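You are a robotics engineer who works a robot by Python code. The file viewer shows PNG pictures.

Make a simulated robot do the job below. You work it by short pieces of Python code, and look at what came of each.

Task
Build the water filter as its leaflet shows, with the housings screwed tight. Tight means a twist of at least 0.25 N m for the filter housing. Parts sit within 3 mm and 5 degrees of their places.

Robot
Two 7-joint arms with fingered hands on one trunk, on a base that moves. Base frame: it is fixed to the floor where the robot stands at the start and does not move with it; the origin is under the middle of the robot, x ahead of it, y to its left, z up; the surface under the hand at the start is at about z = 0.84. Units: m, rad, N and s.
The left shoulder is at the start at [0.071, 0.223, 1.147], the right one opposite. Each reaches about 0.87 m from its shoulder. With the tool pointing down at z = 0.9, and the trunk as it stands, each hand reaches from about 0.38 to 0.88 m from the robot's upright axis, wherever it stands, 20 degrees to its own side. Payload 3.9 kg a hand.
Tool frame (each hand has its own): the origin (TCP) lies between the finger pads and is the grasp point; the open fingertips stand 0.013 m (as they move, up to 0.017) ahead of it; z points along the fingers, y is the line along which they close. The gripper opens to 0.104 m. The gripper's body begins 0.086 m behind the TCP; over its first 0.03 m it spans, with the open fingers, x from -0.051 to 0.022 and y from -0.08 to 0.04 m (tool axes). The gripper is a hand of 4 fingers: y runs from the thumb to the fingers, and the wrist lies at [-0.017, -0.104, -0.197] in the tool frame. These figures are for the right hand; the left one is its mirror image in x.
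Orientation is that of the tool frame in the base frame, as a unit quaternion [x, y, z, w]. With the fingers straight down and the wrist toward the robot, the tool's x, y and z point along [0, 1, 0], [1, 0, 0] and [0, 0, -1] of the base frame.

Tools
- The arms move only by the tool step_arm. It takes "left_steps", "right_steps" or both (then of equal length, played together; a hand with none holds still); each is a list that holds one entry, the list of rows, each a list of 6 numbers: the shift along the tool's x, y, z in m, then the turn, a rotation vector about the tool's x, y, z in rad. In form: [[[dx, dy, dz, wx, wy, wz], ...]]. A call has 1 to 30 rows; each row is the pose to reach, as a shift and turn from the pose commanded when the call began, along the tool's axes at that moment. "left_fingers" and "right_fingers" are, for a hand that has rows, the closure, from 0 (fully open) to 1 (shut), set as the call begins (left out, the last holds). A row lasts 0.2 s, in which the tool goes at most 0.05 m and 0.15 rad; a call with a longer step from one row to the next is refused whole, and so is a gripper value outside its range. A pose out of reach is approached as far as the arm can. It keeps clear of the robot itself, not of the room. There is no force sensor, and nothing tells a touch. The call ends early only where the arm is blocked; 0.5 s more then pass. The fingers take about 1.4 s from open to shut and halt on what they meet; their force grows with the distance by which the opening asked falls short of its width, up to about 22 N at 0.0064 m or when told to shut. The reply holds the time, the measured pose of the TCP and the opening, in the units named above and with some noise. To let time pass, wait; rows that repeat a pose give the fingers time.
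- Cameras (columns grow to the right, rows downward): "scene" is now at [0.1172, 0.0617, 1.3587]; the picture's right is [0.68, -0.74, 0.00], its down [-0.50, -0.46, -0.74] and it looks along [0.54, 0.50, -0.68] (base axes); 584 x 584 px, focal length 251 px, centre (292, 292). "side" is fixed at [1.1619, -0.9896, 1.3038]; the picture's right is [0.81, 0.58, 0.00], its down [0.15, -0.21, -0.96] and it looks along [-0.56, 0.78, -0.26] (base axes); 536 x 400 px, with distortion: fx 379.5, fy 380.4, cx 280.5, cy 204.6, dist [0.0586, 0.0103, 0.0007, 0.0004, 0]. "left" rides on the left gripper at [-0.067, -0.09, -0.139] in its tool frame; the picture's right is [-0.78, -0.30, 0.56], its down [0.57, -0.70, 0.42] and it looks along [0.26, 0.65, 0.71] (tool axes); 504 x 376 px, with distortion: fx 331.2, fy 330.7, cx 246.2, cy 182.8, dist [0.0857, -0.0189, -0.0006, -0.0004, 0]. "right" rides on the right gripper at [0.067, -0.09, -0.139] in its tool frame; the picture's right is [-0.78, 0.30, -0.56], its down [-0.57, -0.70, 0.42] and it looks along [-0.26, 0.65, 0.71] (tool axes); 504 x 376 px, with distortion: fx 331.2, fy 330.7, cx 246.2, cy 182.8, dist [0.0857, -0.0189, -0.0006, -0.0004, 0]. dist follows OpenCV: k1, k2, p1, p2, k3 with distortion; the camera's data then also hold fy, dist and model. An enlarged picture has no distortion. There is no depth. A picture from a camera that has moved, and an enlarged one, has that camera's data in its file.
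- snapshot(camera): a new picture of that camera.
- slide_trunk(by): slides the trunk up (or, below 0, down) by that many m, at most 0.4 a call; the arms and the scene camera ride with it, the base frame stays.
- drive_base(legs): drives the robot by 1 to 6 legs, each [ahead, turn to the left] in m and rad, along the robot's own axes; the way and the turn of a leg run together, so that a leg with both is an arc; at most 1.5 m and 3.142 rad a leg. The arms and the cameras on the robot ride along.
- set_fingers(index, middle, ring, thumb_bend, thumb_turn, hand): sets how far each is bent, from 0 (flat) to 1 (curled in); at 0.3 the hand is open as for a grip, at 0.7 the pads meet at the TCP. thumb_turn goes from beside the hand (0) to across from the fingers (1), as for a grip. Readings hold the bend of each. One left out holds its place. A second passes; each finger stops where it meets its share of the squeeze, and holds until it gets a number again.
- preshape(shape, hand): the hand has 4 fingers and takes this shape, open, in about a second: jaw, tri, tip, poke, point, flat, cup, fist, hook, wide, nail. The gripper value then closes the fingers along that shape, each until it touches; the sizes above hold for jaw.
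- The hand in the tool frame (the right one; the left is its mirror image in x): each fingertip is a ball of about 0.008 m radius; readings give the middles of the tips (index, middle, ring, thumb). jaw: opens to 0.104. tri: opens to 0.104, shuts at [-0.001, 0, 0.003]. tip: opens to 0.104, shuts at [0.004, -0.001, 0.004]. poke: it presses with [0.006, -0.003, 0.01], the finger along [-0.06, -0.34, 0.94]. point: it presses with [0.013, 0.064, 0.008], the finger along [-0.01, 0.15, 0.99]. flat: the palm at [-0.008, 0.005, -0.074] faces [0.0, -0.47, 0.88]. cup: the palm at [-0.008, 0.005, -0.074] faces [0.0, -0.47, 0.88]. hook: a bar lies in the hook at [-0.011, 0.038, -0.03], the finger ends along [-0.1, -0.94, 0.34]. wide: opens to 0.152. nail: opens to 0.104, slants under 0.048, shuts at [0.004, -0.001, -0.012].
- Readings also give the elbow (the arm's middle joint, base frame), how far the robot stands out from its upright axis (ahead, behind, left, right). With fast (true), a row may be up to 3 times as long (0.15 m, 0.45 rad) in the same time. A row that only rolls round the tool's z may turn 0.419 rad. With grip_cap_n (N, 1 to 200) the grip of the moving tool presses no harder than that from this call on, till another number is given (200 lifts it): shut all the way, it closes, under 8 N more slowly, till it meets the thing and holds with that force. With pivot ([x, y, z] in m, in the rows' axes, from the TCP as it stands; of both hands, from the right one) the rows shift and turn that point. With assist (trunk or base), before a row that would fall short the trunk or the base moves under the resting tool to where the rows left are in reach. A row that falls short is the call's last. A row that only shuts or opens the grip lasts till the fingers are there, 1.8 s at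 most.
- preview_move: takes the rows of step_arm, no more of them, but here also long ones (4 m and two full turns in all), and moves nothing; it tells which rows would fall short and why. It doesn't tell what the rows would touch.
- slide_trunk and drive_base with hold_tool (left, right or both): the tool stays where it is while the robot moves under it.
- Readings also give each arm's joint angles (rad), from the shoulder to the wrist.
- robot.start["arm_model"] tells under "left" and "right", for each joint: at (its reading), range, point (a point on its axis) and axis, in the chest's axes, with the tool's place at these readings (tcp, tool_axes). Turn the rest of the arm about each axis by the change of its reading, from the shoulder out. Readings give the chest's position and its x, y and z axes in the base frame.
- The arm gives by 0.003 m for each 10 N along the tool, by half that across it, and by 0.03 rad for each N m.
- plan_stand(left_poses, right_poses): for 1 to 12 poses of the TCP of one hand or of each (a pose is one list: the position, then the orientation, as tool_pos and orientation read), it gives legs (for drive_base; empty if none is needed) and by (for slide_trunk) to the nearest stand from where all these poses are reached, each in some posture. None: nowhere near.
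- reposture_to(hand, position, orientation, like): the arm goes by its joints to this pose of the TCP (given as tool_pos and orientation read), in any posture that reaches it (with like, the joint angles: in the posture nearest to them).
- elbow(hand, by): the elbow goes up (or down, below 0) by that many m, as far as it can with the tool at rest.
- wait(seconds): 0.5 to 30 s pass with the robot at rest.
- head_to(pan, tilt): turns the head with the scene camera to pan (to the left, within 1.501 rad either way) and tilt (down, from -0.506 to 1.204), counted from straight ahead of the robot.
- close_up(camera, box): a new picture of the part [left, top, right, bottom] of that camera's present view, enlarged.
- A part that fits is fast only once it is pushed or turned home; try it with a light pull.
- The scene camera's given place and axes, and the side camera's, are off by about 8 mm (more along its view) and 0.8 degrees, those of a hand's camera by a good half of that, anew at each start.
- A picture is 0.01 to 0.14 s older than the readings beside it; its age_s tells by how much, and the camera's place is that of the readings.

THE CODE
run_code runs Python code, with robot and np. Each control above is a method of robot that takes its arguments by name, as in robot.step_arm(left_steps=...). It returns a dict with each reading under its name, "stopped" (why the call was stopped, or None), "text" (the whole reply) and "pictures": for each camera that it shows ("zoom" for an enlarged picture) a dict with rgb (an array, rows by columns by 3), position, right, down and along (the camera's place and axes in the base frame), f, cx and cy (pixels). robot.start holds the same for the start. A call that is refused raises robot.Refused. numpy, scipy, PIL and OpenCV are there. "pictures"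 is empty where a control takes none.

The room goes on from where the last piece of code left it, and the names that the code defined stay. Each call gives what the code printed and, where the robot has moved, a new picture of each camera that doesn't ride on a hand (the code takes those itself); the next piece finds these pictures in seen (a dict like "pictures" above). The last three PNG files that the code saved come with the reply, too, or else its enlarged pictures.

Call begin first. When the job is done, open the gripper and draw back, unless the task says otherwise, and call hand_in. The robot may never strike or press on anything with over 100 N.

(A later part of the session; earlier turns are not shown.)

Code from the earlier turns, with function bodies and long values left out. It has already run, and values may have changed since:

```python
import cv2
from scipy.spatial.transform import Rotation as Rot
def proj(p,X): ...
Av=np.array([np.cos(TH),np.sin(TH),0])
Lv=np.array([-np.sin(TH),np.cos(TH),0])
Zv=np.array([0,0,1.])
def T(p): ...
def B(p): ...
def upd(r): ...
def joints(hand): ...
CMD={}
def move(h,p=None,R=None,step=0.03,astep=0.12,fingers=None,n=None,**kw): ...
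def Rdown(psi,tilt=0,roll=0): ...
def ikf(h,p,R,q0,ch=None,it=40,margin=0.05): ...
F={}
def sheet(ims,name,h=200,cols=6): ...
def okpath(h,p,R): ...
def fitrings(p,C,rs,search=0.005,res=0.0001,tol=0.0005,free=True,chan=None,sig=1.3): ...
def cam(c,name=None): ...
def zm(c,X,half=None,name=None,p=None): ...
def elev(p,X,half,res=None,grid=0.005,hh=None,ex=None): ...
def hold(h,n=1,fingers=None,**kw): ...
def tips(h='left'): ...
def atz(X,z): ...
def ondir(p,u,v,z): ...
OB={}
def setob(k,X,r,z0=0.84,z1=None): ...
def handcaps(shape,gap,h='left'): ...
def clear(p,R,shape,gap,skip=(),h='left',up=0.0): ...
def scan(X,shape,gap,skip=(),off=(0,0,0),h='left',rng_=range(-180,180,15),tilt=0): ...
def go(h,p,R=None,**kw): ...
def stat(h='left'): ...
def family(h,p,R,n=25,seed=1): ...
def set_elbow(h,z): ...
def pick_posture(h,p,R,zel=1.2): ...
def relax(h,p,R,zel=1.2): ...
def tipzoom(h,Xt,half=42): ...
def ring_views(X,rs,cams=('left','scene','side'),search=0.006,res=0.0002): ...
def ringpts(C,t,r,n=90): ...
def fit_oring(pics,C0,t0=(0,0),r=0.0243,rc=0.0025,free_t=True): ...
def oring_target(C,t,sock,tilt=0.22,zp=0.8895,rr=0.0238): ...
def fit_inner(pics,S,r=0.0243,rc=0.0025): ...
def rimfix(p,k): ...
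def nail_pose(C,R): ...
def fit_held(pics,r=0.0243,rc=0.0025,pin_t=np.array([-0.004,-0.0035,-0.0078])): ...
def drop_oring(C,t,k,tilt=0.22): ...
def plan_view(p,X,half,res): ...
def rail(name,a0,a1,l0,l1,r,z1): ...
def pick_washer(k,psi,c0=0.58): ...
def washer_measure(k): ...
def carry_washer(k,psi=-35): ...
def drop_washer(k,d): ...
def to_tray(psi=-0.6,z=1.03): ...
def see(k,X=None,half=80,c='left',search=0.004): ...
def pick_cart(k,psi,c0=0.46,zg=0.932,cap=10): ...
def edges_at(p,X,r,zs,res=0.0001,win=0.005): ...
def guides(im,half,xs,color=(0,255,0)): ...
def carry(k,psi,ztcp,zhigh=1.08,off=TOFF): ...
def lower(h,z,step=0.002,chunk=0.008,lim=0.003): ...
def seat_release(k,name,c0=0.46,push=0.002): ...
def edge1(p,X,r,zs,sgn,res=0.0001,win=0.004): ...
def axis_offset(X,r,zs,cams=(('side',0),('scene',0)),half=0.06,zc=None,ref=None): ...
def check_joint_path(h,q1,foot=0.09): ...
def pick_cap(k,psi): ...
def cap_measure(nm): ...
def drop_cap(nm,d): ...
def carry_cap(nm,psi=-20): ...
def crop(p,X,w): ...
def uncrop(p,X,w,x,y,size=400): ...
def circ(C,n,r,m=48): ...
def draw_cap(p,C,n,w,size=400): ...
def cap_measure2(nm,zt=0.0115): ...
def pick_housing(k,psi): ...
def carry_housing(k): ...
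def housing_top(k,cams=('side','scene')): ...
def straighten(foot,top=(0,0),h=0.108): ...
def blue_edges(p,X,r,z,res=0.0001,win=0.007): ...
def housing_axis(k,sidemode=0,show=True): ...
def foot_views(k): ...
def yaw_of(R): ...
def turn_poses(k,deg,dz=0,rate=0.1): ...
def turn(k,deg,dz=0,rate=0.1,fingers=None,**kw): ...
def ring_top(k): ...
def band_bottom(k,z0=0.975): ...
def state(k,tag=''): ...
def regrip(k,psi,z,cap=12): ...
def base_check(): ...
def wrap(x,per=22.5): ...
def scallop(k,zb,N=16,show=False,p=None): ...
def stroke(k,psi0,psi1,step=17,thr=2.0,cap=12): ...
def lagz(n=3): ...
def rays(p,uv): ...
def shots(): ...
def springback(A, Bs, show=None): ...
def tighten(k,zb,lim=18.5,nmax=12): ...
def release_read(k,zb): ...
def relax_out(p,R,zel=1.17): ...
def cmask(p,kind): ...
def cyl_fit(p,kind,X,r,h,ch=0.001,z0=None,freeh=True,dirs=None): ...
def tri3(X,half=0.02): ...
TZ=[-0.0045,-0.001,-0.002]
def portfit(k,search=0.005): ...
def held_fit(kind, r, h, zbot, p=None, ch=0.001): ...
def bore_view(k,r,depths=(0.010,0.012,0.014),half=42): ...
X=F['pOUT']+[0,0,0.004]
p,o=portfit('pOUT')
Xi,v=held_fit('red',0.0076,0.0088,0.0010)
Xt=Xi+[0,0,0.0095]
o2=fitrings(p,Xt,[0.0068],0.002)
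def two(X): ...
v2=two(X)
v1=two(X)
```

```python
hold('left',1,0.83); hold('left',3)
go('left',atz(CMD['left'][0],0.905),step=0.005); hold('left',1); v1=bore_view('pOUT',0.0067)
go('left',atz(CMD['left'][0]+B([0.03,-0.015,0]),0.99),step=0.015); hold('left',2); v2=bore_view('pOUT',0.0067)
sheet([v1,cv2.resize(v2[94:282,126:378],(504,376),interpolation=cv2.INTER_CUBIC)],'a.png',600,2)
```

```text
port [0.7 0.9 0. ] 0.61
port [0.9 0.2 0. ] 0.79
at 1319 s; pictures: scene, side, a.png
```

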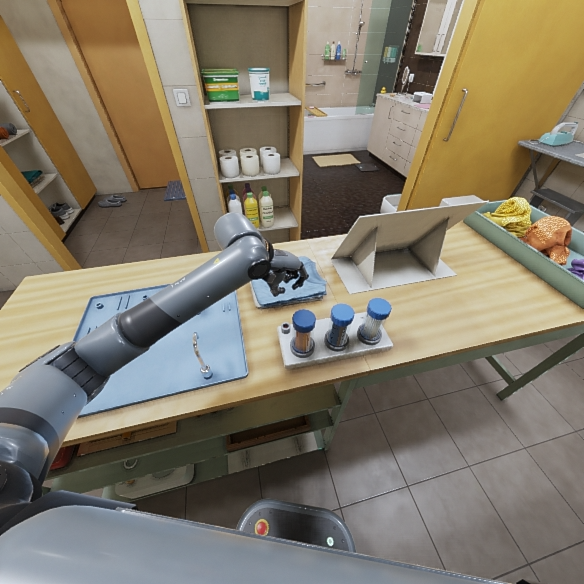

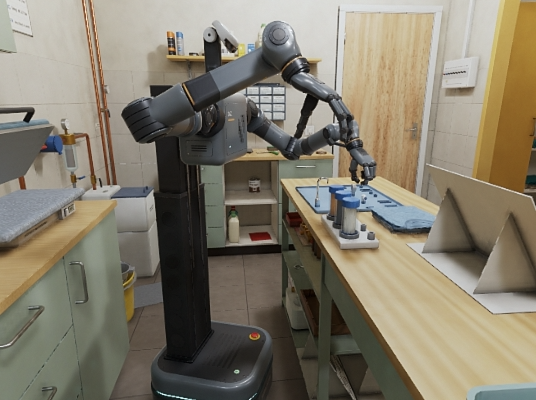

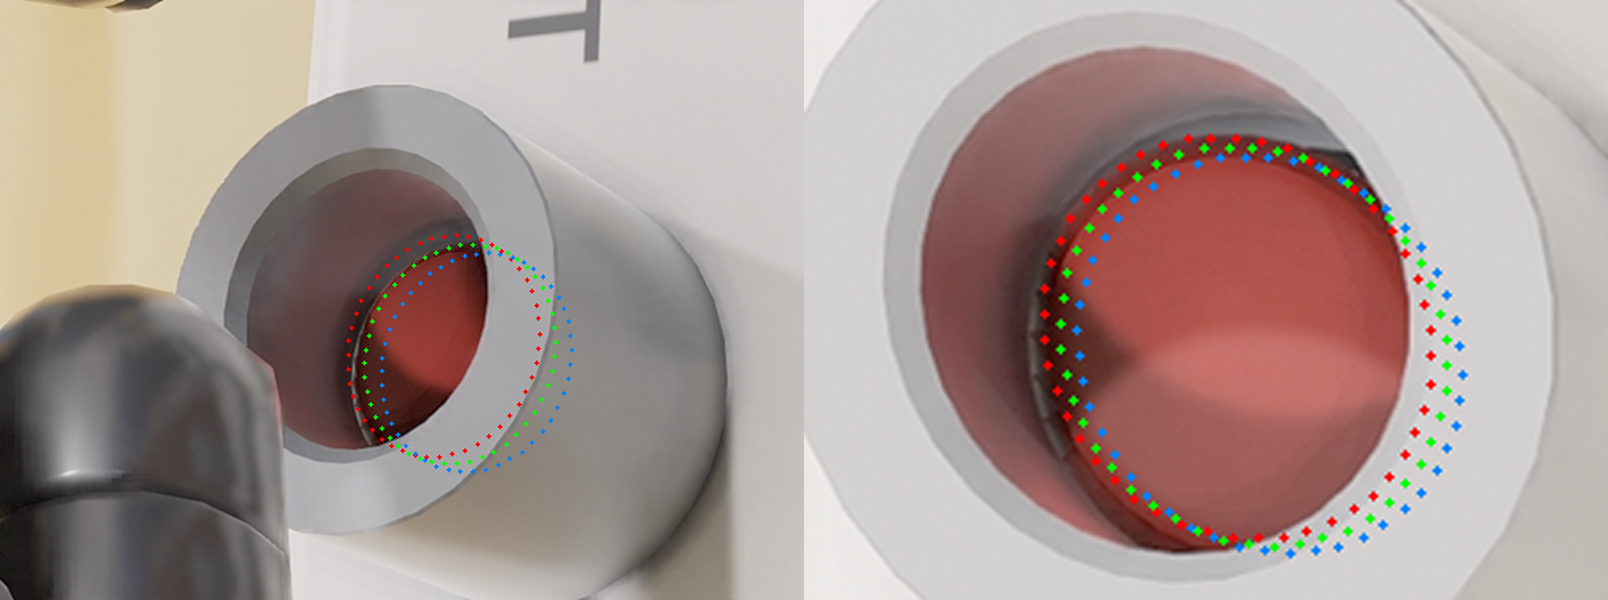

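```python
go('left',B([0.68,-0.12,1.04]),Rdown(-0.8),step=0.025)
upd(robot.preshape(shape='tri',hand='left')); hold('left',1,0.55,grip_cap_n=6); hold('left',1)
R=Rdown(np.radians(-2.5))
go('left',B([0.76,0.05,1.03]),R,step=0.025); stat()
go('left',B([0.785,0.085,0.955]),R,step=0.02); hold('left',2); stat()
X=atz(F['elb'],0.872)+B([0,-0.008,0]); pl=zm('left',X,46); E1=pl
sheet([pl['rgb'],elev(zm('side',X),X,0.03),elev(zm('scene',X),X,0.03),cam('left')['rgb']],'a.png',401,2)
```

```text
tcp [0.7588 0.0504 1.0298] cmd [0.76 0.05 1.03] gap 0.0467 tips [[-10.1, 31.2, 4.0], [10.7, 32.5, 3.8], [30.0, -7.0, -54.4], [0.0, -31.5, 2.7]] elbow [0.4252 0.301  1.0872] q [ 0.365  0.934 -0.258  2.005  0.559 -1.541  0.901]
tcp [0.7837 0.0841 0.9551] cmd [0.785 0.085 0.955] gap 0.0467 tips [[-10.1, 31.2, 4.0], [10.7, 32.5, 3.8], [30.0, -7.0, -54.4], [0.0, -31.5, 2.7]] elbow [0.4037 0.3113 1.0777] q [ 0.265  0.929 -0.288  1.861  0.51  -1.311  0.85 ]
at 1327 s; pictures: scene, side, a.png
```

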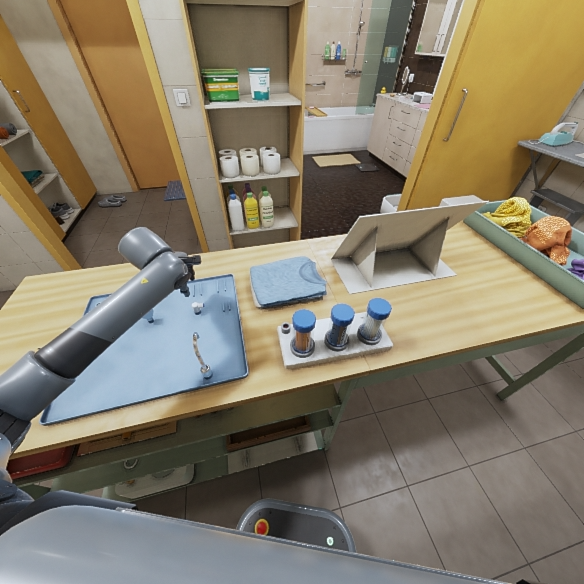

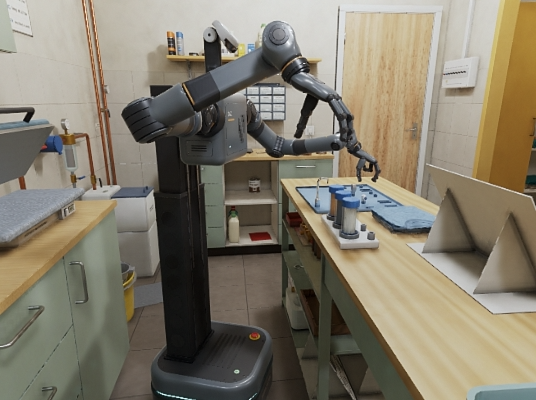

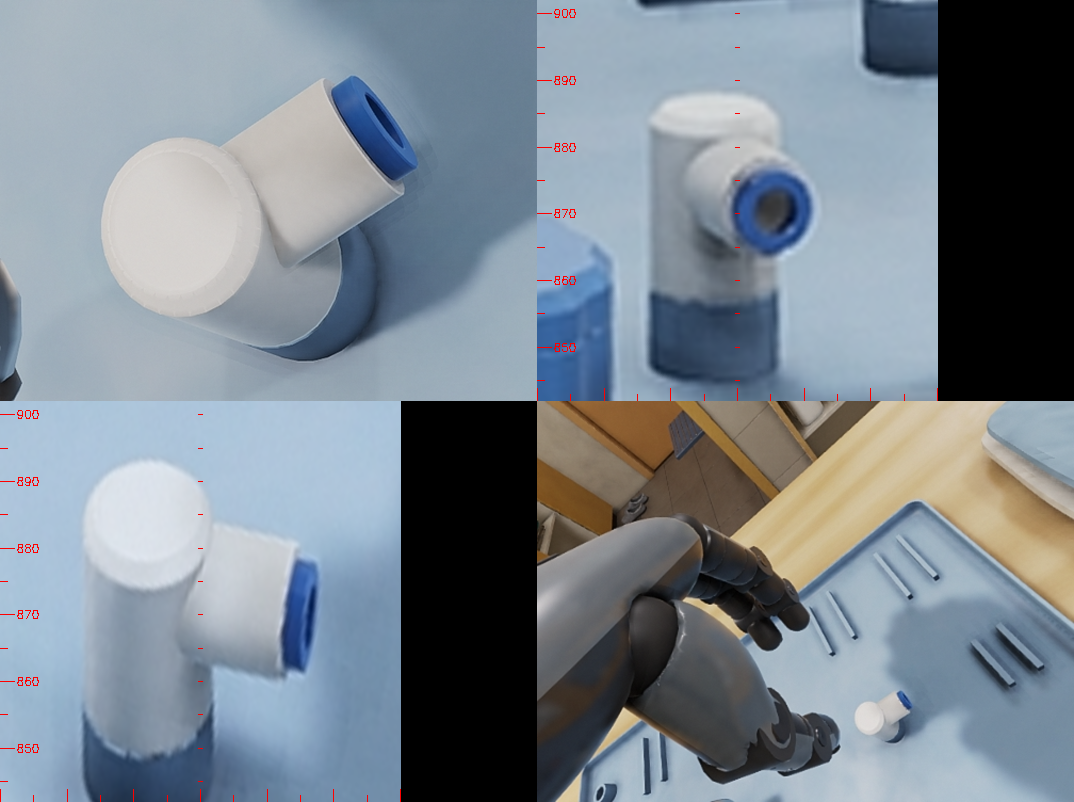

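```python
hold('left',1,0.83); hold('left',2); stat(); hold('left',1,0.68); hold('left',2); stat()
def Rl(psi,roll=0,tilt=0): return Rdown(np.radians(psi),np.radians(tilt),np.radians(roll))
print(T(Rl(0,20)[:,2]))
for dl in (0,-0.009):
  for roll in (0,10,20,30):
    R_=Rl(-2.5,roll); C=F['pIN']+B([0,dl,0.0165]); print('elbow dl',dl,'roll',roll,[clear(C-R_@np.array([0,-0.001,0.0035]),R_,'tri',g,('pIN',),up=0.2) for g in (0.016,0.028)])
for psi in (-2.5,-92.5):
    R_=Rl(psi); C=F['pG']+[0,0,0.032]; print('gauge',psi,[clear(C-R_@np.array([0,-0.001,0.0035]),R_,'tri',g,('pG',),up=0.2) for g in ((0.014,0.026) if psi>-50 else (0.036,0.05))])
```

```text
tcp [0.7837 0.0841 0.9552] cmd [0.785 0.085 0.955] gap 0.018 tips [[-8.4, 16.7, 4.3], [11.2, 16.7, 4.3], [29.5, -8.0, -53.5], [-0.2, -17.3, 2.7]] elbow [0.4037 0.3113 1.0777] q [ 0.265  0.929 -0.288  1.861  0.51  -1.311  0.85 ]
tcp [0.7837 0.0841 0.9552] cmd [0.785 0.085 0.955] gap 0.0328 tips [[-9.3, 25.3, 3.7], [11.4, 23.9, 4.5], [29.5, -8.0, -53.5], [0.1, -25.2, 2.5]] elbow [0.4037 0.3113 1.0777] q [ 0.265  0.929 -0.288  1.861  0.51  -1.311  0.85 ]
[ 0.      0.342  -0.9397]
elbow dl 0 roll 0 [(0.002, 'H1'), (0.0015, 'H1')]
elbow dl 0 roll 10 [(0.0104, 'H1'), (0.0092, 'H1')]
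elbow dl 0 roll 20 [(0.0159, 'H1'), (0.0126, 'H1')]
elbow dl 0 roll 30 [(0.0183, 'H1'), (0.0149, 'H1')]
elbow dl -0.009 roll 0 [(0.0091, 'H1'), (0.0089, 'H1')]
elbow dl -0.009 roll 10 [(0.0184, 'H1'), (0.017, 'H1')]
elbow dl -0.009 roll 20 [(0.023, 'H1'), (0.0201, 'H1')]
elbow dl -0.009 roll 30 [(0.0255, 'H1'), (0.0218, 'H1')]
gauge -2.5 [(0.0129, 'H1'), (0.0122, 'H1')]
gauge -92.5 [(0.0126, 'H1'), (0.0122, 'H1')]
at 1331 s; pictures: scene, side
```

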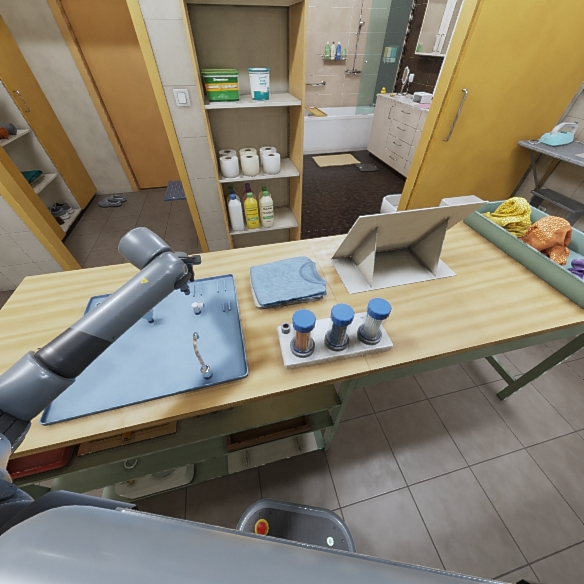

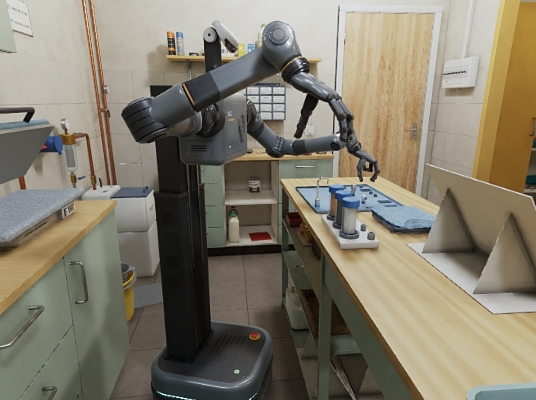

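```python
RE=Rl(-2.5,6,-3); TO=np.array([0.0005,-0.0003,0.0035])
C=F['pIN']+B([0,-0.0085,0.016]); PE=C-RE@TO
for dz in (0,0.02,0.12): print(dz,okpath('left',PE+[0,0,dz],RE),ikf('left',PE+[0,0,dz],RE,joints('left'),it=200))
print([clear(PE,RE,'tri',g,('pIN',),up=0.2) for g in (0.016,0.028)])
# wire models
TH72=np.linspace(0,2*np.pi,72,endpoint=False)
def circ(c,n,r):
    n=np.array(n,float); u=np.cross(n,[0.3,0.5,0.81]); u/=np.linalg.norm(u); v=np.cross(n,u); return np.array(c)+r*(np.cos(TH72)[:,None]*u+np.sin(TH72)[:,None]*v)
def place(Pts,O,yaw,ta=0,tl=0):
    # part frame: origin on its axis at the shoulder (the face that seats), x ~ +a, y ~ +l; mm in, base frame out
    Q=Rot.from_rotvec(np.radians([-tl,ta,0])).as_matrix()@Rot.from_rotvec([0,0,np.radians(yaw)]).as_matrix(); q=Pts@Q.T/1000
    return O+q[:,:1]*Av+q[:,1:2]*Lv+q[:,2:]*Zv
def draw(p,X,col=(255,0,0),im=None,rad=1,every=2):
    im=np.asarray(p['rgb']).astype(np.uint8).copy() if im is None else im
    for q in proj(p,X)[::every]: cv2.circle(im,(int(round(q[0])),int(round(q[1]))),rad,col,-1)
    return im
ELB=np.vstack([circ([0,0,0],[0,0,1],9.5),circ([0,0,25],[0,0,1],9.5),circ([0,0,26.5],[0,0,1],8),circ([0,-22,17],[0,1,0],7.5),circ([0,-25,17],[0,1,0],6.5),circ([0,-25,17],[0,1,0],3.5)])
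O=atz(F['elb'],0.8575); X=O+B([0,-0.008,0.015]); pl=zm('left',X,42); ps=zm('side',X); pc=zm('scene',X)
def mid(im,f=3):
    h,w=im.shape[:2]; return cv2.resize(im[h//2-h//(2*f):h//2+h//(2*f),w//2-h//(2*f):w//2+h//(2*f)],(400,400),interpolation=cv2.INTER_CUBIC)
def big(p,X,half,Pts=None,n=400):
    # enlarged crop round X with the wire model on it
    c=proj(p,X)[0]; s=np.linalg.norm(proj(p,X+half*np.array(p['right']))[0]-c); k=n/2/s
    im=cv2.warpAffine(np.asarray(p['rgb']).astype(np.uint8),np.array([[k,0,n/2-k*c[0]],[0,k,n/2-k*c[1]]]),(n,n),flags=cv2.INTER_CUBIC)
    if Pts is not None:
        for q in ((proj(p,Pts)-c)*k+n/2)[::2]: cv2.circle(im,(int(round(q[0])),int(round(q[1]))),1,(255,0,0),-1)
    return im
sheet([big(p_,X,0.028,place(ELB,O,0),520) for p_ in (pl,ps,pc)],'a.png',520,3)
```

```text
0 True (4.8065527151600354e-05, array([ 1.2058, -0.3158, -1.0686,  0.5669,  0.2386, -1.4149,  1.4889]))
0.02 True (1.5525531335596934e-05, array([ 1.2149, -0.2811, -1.0525,  0.647 ,  0.2445, -1.4731,  1.4767]))
0.12 True (7.354699868135843e-05, array([ 1.3351, -0.1852, -0.9737,  0.8504,  0.3261, -1.6745,  1.4176]))
[(0.0112, 'H1'), (0.0112, 'H1')]
at 1331 s; pictures: scene, side, a.png
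```

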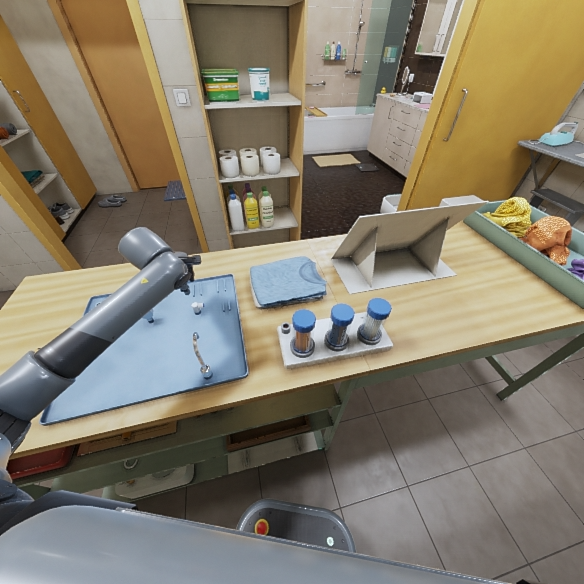

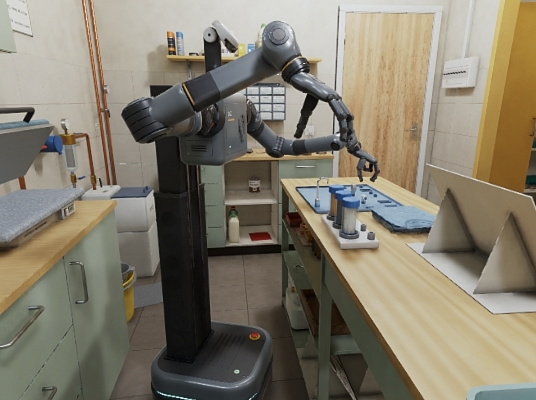

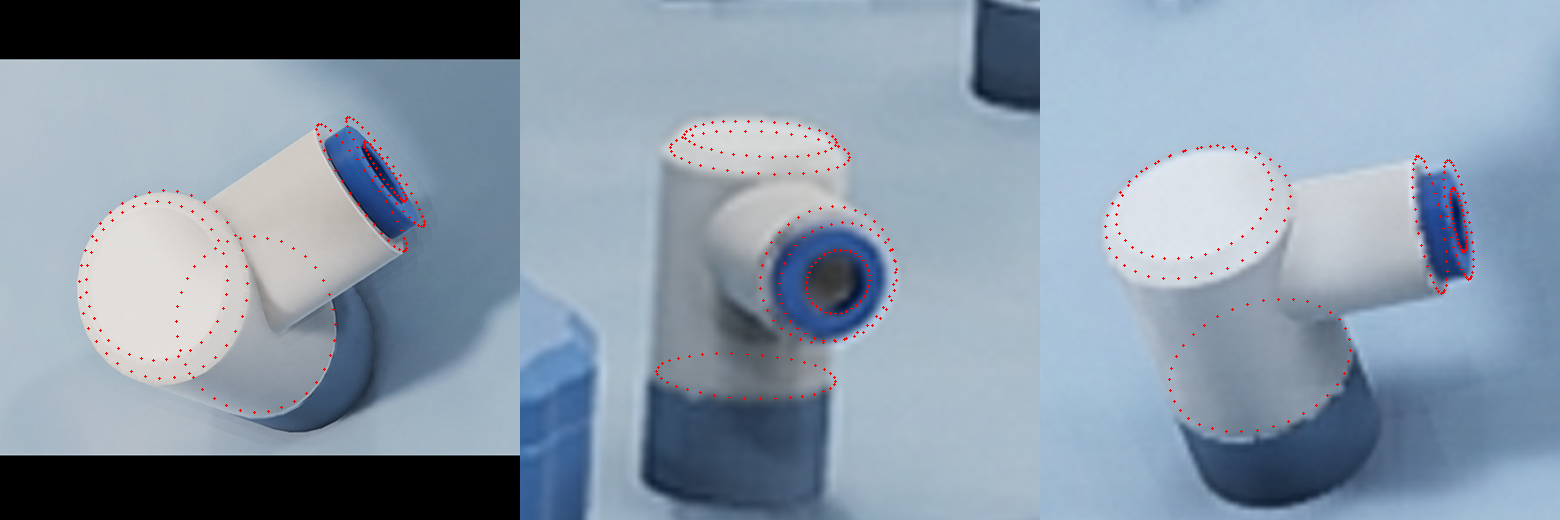

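```python
ELB=np.vstack([circ([0,0,0],[0,0,1],9.5),circ([0,0,24.7],[0,0,1],9.5),circ([0,0,26.2],[0,0,1],8),circ([0,-21.6,17],[0,1,0],7.5),circ([0,-24.6,17],[0,1,0],6),circ([0,-24.6,17],[0,1,0],3.3)])
R=Rl(0,6,-3); TO=np.array([0.0005,-0.0003,0.004]); O=atz(F['elb'],0.8573); Pg=O+B([0,-0.0085,0.017])-R@TO
hold('left',1,0.71); go('left',Pg+[0,0,0.03],R,step=0.015); hold('left',2); stat()
X=O+B([0,-0.008,0.015]); ims=[big(zm(c,X,46 if c=='left' else None),X,0.035,place(ELB,O,0),520) for c in ('left','side','scene')]
sheet(ims,'a.png',520,3)
```

```text
tcp [0.7721 0.0714 0.9067] cmd [0.7736 0.0741 0.9082] gap 0.0316 tips [[-8.9, 23.2, 4.2], [11.2, 23.5, 3.8], [29.5, -8.0, -53.5], [-0.3, -23.9, 1.6]] elbow [0.3965 0.2988 1.0556] q [ 0.243  0.864 -0.426  1.831  0.262 -1.295  0.963]
at 1333 s; pictures: scene, side, a.png
```

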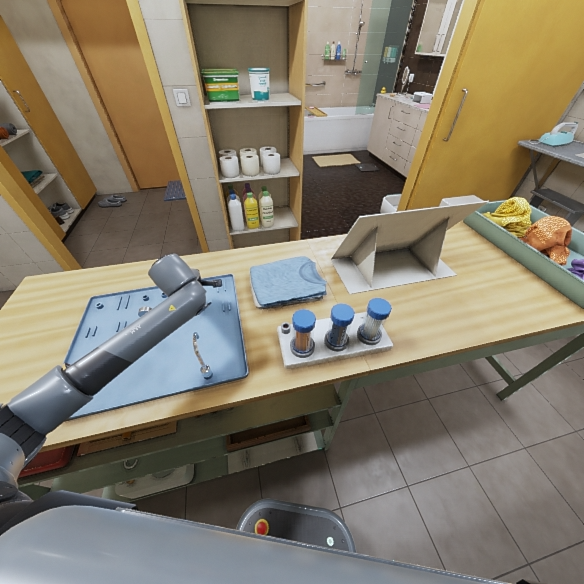

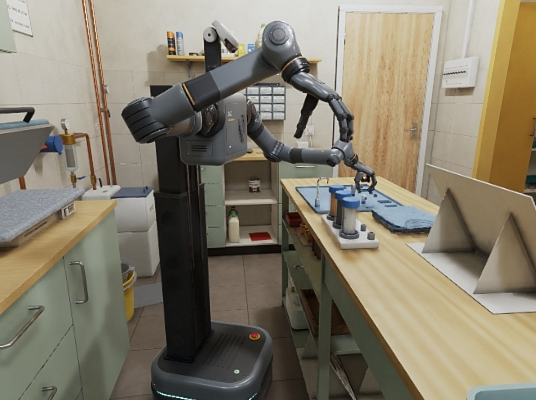

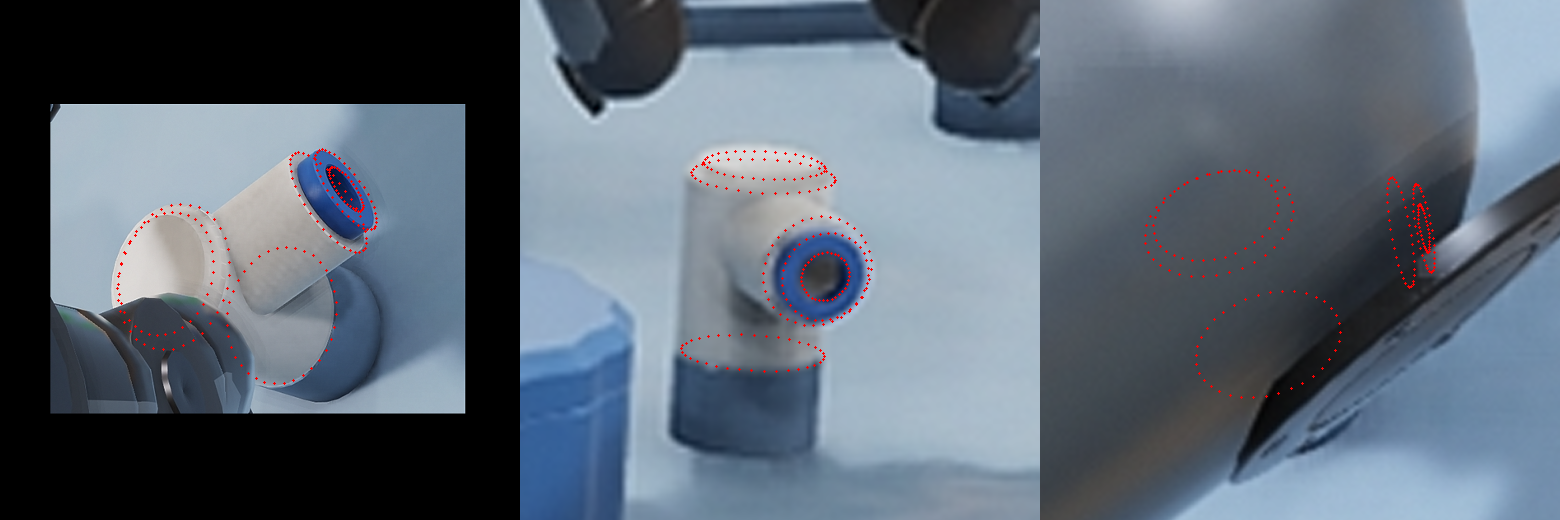

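```python
Pg=Pg+B([0.0002,0.0006,0]); go('left',Pg+[0,0,0.01],R,step=0.008); go('left',Pg,R,step=0.004); hold('left',2); stat()
ims=[zm('left',X,60)['rgb'],elev(zm('side',X),X,0.035)]
hold('left',1,1.0,grip_cap_n=7); hold('left',3); stat()
ims+=[zm('left',X,60)['rgb'],elev(zm('side',X),X,0.035)]
sheet(ims,'a.png',401,2)
```

```text
tcp [0.7715 0.0735 0.8778] cmd [0.7738 0.0747 0.8782] gap 0.0316 tips [[-8.9, 23.2, 4.2], [11.2, 23.5, 3.8], [29.5, -8.0, -53.5], [-0.3, -23.9, 1.6]] elbow [0.3888 0.2944 1.0494] q [ 0.223  0.834 -0.456  1.775  0.215 -1.23   0.979]
tcp [0.7717 0.0746 0.8774] cmd [0.7738 0.0747 0.8782] gap 0.01 tips [[-8.5, 10.7, 3.9], [10.8, 12.9, 4.1], [29.0, -5.8, -63.1], [-0.4, -15.7, 2.7]] elbow [0.3888 0.2944 1.0494] q [ 0.223  0.834 -0.454  1.775  0.216 -1.23   0.979]
at 1338 s; pictures: scene, side, a.png
```

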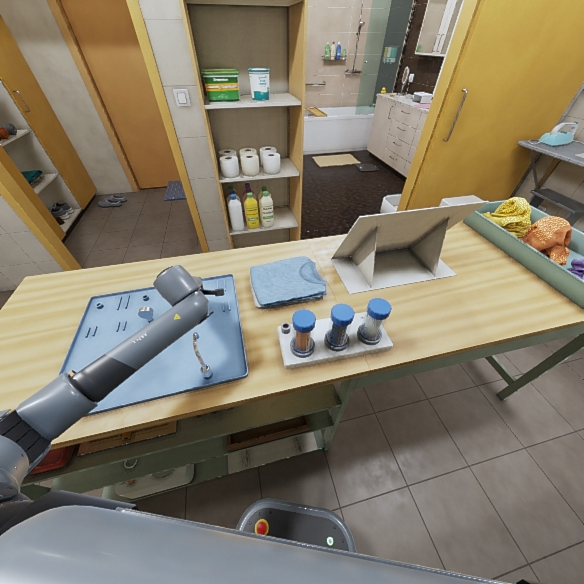

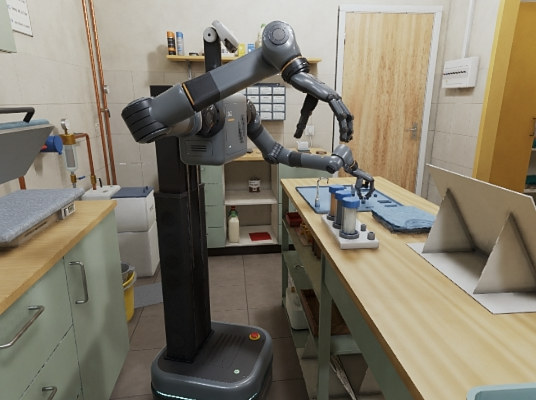

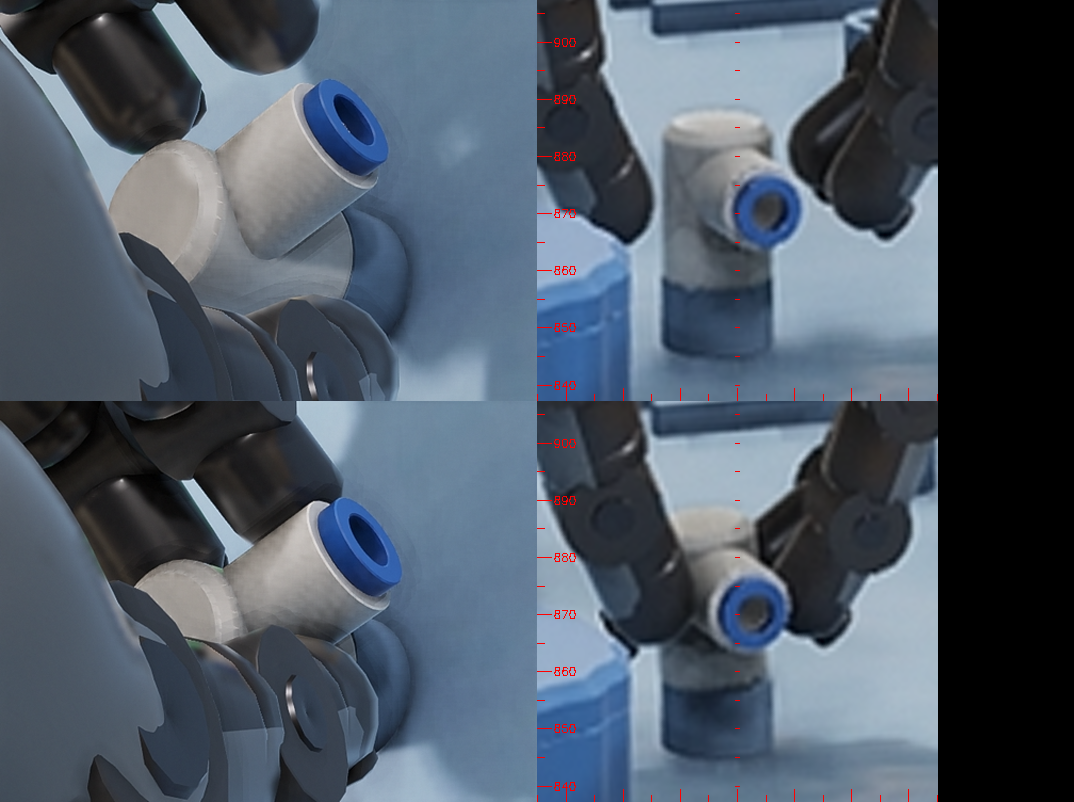

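```python
move('left',CMD['left'][0]+B([0.0016,0,0]),n=2); hold('left',1); ims=[elev(zm('side',X),X,0.035)]
move('left',CMD['left'][0]+[0,0,0.007],step=0.002); hold('left',1); stat(); ims+=[elev(zm('side',X),X,0.035)]
move('left',CMD['left'][0]+[0,0,0.013],step=0.003); hold('left',2); stat(); ims+=[elev(zm('side',X),X+[0,0,0.005],0.035)]
ims+=[zm('left',X+[0,0,0.015],60)['rgb']]
sheet(ims,'a.png',401,2)
```

```text
tcp [0.7736 0.0741 0.8835] cmd [0.7754 0.0747 0.8852] gap 0.0109 tips [[-8.5, 10.7, 3.9], [10.8, 12.9, 4.1], [29.7, -3.6, -63.8], [-0.4, -15.7, 2.7]] elbow [0.393  0.2943 1.0496] q [ 0.23   0.84  -0.447  1.782  0.229 -1.243  0.972]
tcp [0.7742 0.0742 0.8986] cmd [0.7754 0.0747 0.8982] gap 0.0109 tips [[-8.5, 10.7, 3.9], [10.8, 12.9, 4.1], [29.7, -3.6, -63.8], [-0.4, -15.7, 2.7]] elbow [0.3963 0.2948 1.0528] q [ 0.239  0.848 -0.429  1.806  0.246 -1.272  0.96 ]
at 1343 s; pictures: scene, side, a.png
```

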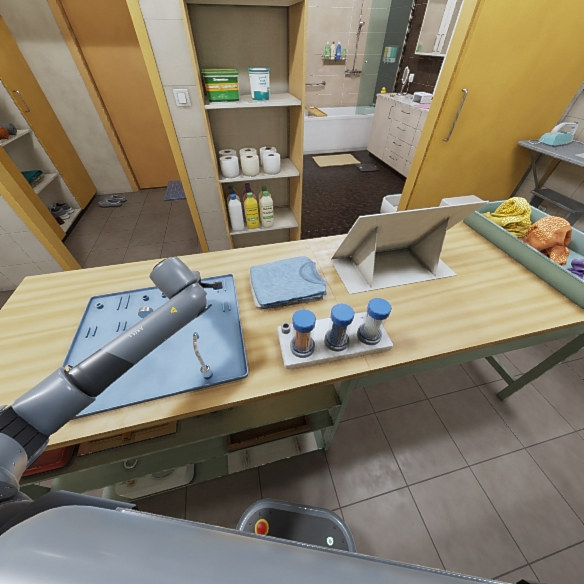

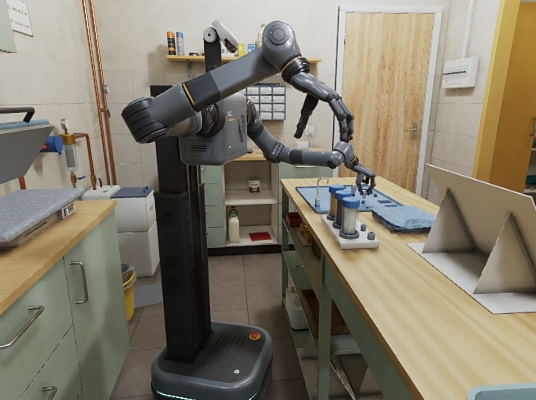

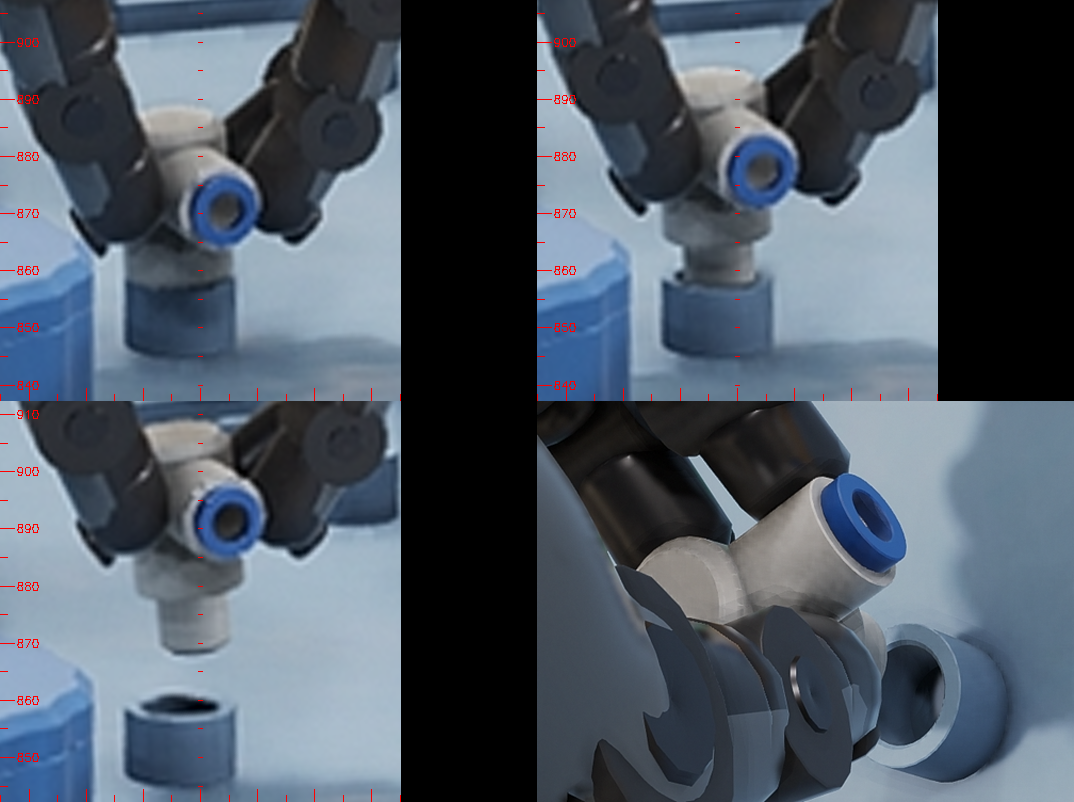

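```python
OB.pop('elb'); OB.pop('elb_n')
O_t=R.T@(O+[0,0,0.02]+B([0.0016,0,0])-CMD['left'][0])   # shoulder point in the tool frame (first guess)
RH=R.copy()
def Rturn(R0,deg): return Rot.from_rotvec(Zv*np.radians(deg)).as_matrix()@R0
go('left',atz(CMD['left'][0],1.04),step=0.02); go('left',B([0.72,-0.15,1.05]),Rturn(RH,-20),step=0.025)
V=[]
for d in (-20,-110):
    go('left',B([0.67,-0.28,1.06]),Rturn(RH,d),step=0.025); hold('left',2)
    Oc=CMD['left'][0]+CMD['left'][1]@O_t; X=Oc+[0,0,0.008]; V.append((d,Oc,zm('side',X),zm('scene',X),zm('left',X+[0,0,0.008],60)))
stat()
sheet([guides(elev(v[i],v[1]+[0,0,0.008],0.03),0.03,[0]) for v in V for i in (2,3)],'a.png',401,4)
sheet([v[4]['rgb'] for v in V],'b.png',376,2)
```

```text
tcp [ 0.6683 -0.2807  1.0591] cmd [ 0.67 -0.28  1.06] gap 0.0115 tips [[-8.5, 10.7, 3.9], [10.8, 12.9, 4.1], [29.7, -3.6, -63.8], [-0.4, -15.7, 2.7]] elbow [0.5189 0.1103 1.1509] q [ 1.038  0.525 -0.621  1.478  1.415 -1.367 -0.674]
at 1353 s; pictures: scene, side, a.png, b.png
```

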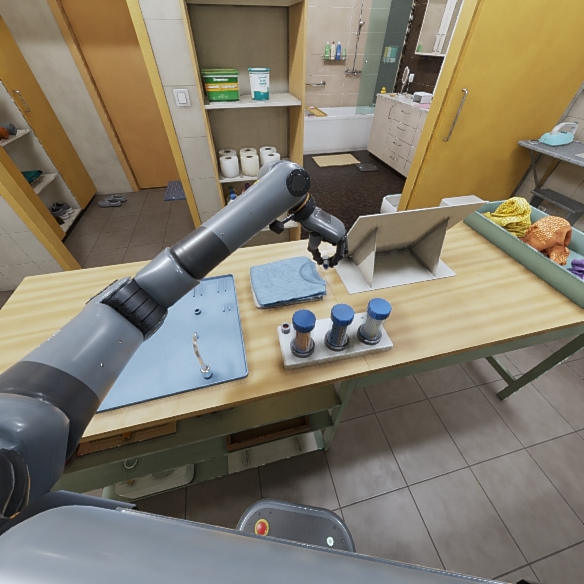

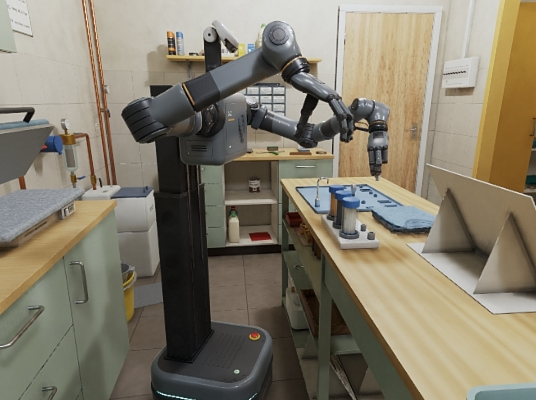

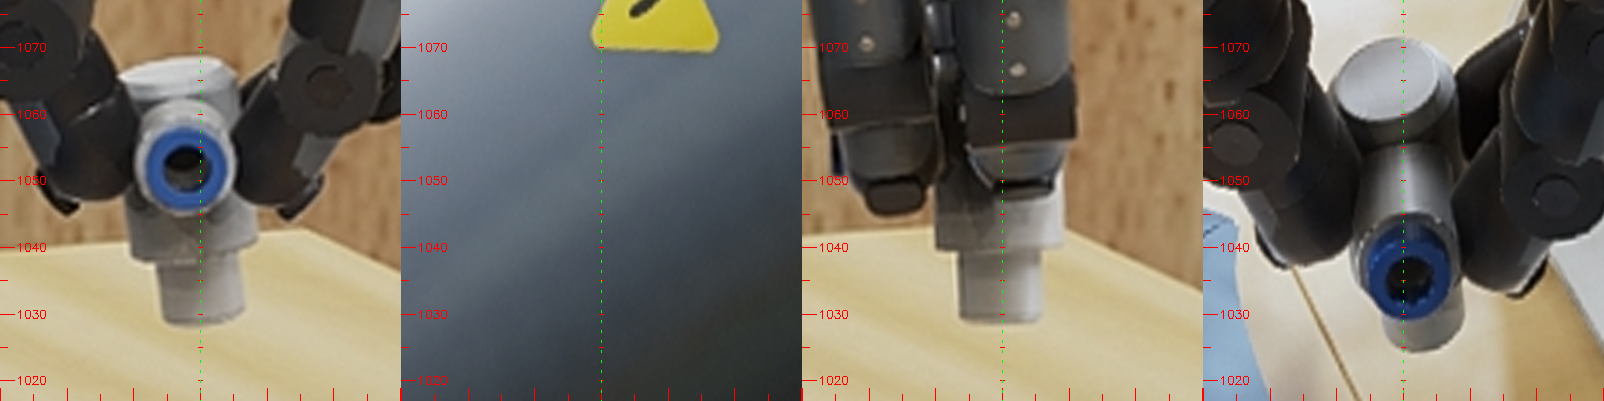

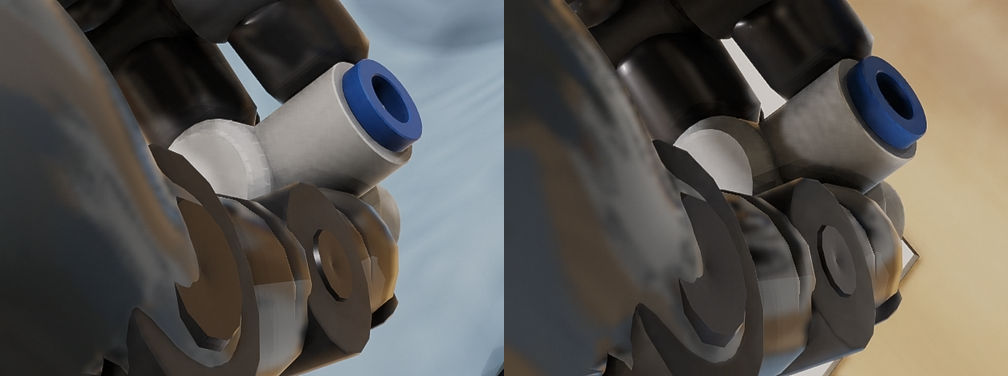

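```python
S_t=O_t+RH.T@B([0.00045,-0.0003,-0.011])
R=Rturn(Rot.from_rotvec(np.radians(6)*Lv-np.radians(0.7)*Av).as_matrix()@RH,-0.5)
def tipto(S,R): return S-R@S_t
P0=tipto(F['pIN']-[0,0,0.011],R); print([clear(P0,R,'tri',g,('pIN',),up=0.2) for g in (0.012,0.028)],okpath('left',P0,R),ikf('left',P0,R,joints('left'),it=200))
go('left',B([0.65,-0.33,1.06]),Rturn(R,-40),step=0.025); go('left',atz(P0+B([0.01,0,0]),1.05),R,step=0.02); stat()
go('left',atz(P0+B([0.006,-0.003,0]),0.97),R,step=0.015); hold('left',1); stat()
X=atz(F['pIN'],0.95); sheet([cam('left')['rgb'],zm('side',X,80)['rgb'],zm('scene',X,80)['rgb']],'a.png',400,3)
```

```text
[(0.0176, 'H1'), (0.0159, 'H1')] True (0.00011719551059460129, array([ 1.2706, -0.3514, -0.979 ,  0.4479,  0.3253, -1.3855,  1.4337]))
tcp [ 0.6254 -0.4278  1.0488] cmd [ 0.6263 -0.4267  1.05  ] gap 0.0097 tips [[-8.5, 10.7, 3.9], [10.9, 12.9, 5.0], [29.7, -3.6, -63.8], [-0.4, -15.7, 2.7]] elbow [ 0.4301 -0.0935  1.2116] q [ 1.487 -0.141 -1.042  0.759  0.621 -1.648  1.429]
tcp [ 0.6202 -0.431   0.9699] cmd [ 0.6223 -0.4297  0.97  ] gap 0.01 tips [[-8.5, 10.7, 3.9], [11.0, 13.5, 4.1], [29.7, -3.6, -63.8], [-0.4, -15.7, 2.7]] elbow [ 0.4356 -0.0948  1.2152] q [ 1.567 -0.11  -1.515  0.756  1.038 -1.426  1.614]
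at 1359 s; pictures: scene, side, a.png
```

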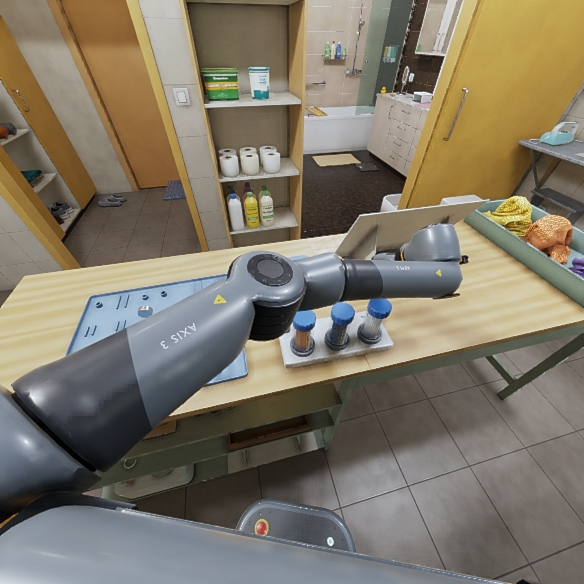

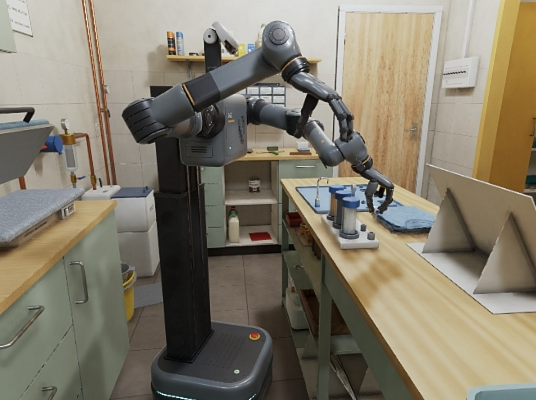

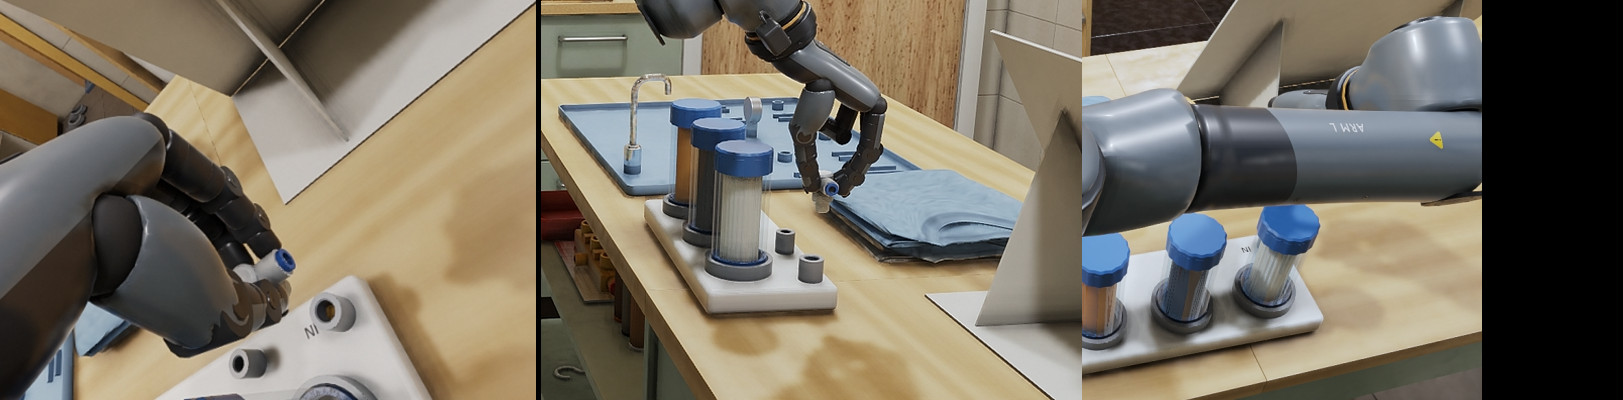

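```python
go('left',tipto(F['pIN']+[0,0,0.02],R),R,step=0.01); go('left',tipto(F['pIN']+[0,0,0.006],R),R,step=0.005); hold('left',2); stat()
p,o=portfit('pIN'); X=F['pIN']+[0,0,0.014]
ELB=np.vstack([ELB,circ([0,0,-11],[0,0,1],6.1)])
Oc=F['pIN']+[0,0,0.017]; pl=zm('left',X,60)
sheet([big(pl,X,0.035,place(ELB,Oc+o['C']-F['pIN'],-2.45),500),o['vis'],guides(elev(zm('side',X),X,0.035,res=0.00014),0.035,[-0.0115,-0.006,0.006,0.0115])],'a.png',501,3)
```

```text
tcp [ 0.6137 -0.4277  0.9279] cmd [ 0.6163 -0.4267  0.9292] gap 0.0117 tips [[-8.5, 10.7, 3.9], [11.0, 13.5, 4.1], [29.7, -3.6, -63.8], [-0.4, -16.0, 2.7]] elbow [ 0.4317 -0.0945  1.2016] q [ 1.543 -0.133 -1.632  0.745  1.093 -1.354  1.669]
port by hand cam mm [ 0.64 -0.34  0.  ] [ 7.8  11.91] 0.45
at 1362 s; pictures: scene, side, a.png
```

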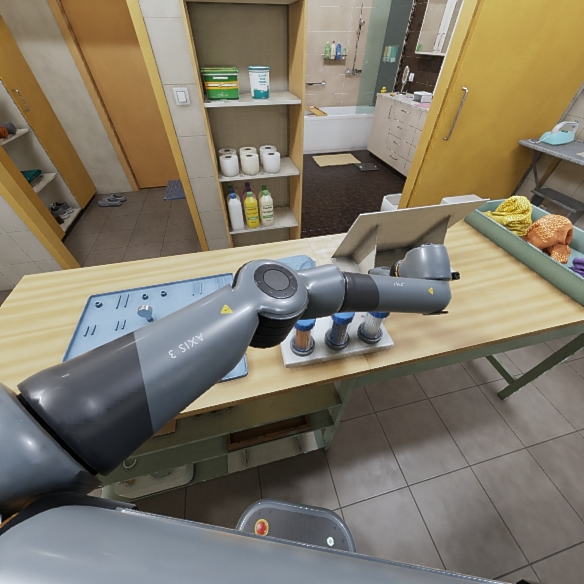

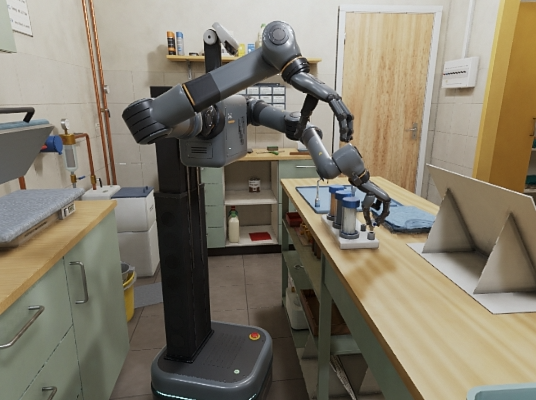

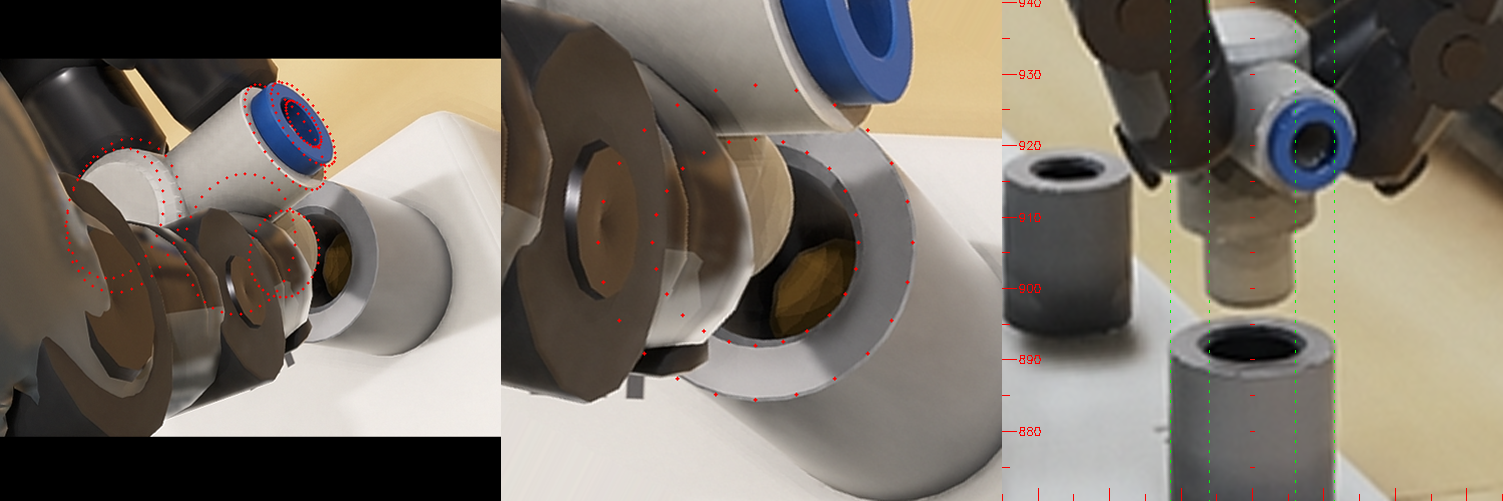

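```python
def adjust(d=(0,0,0),yaw=0,ta=0,tl=0,step=0.002):
    # shift the stem's tip by d (mm) and turn about it; ta, tl lean the part's top to +a, +l (deg)
    p,R=CMD['left']; S=p+R@S_t+B(np.array(d)/1000); R2=Rot.from_rotvec(np.radians(yaw*Zv+ta*Lv-tl*Av)).as_matrix()@R
    move('left',S-R2@S_t,R2,step=step,astep=0.03); hold('left',1)
adjust((0.7,0.4,-5.5),yaw=-1.2,ta=1.0); hold('left',1); stat()
def v3(X,k):
    return [big(zm('left',X,60),X,0.026,None,500),guides(elev(zm('side',X),X,0.035,res=0.00014),0.035,[-0.0115,-0.006,0.006,0.0115])]
sheet(v3(X-[0,0,0.006],'pIN'),'a.png',501,3)
```

```text
tcp [ 0.6165 -0.4277  0.9228] cmd [ 0.6174 -0.4264  0.9236] gap 0.0108 tips [[-8.5, 10.7, 3.9], [11.0, 13.5, 4.1], [29.7, -3.6, -63.8], [0.6, -16.3, 2.6]] elbow [ 0.4289 -0.0961  1.1993] q [ 1.531 -0.131 -1.625  0.733  1.101 -1.332  1.634]
at 1364 s; pictures: scene, side, a.png
```

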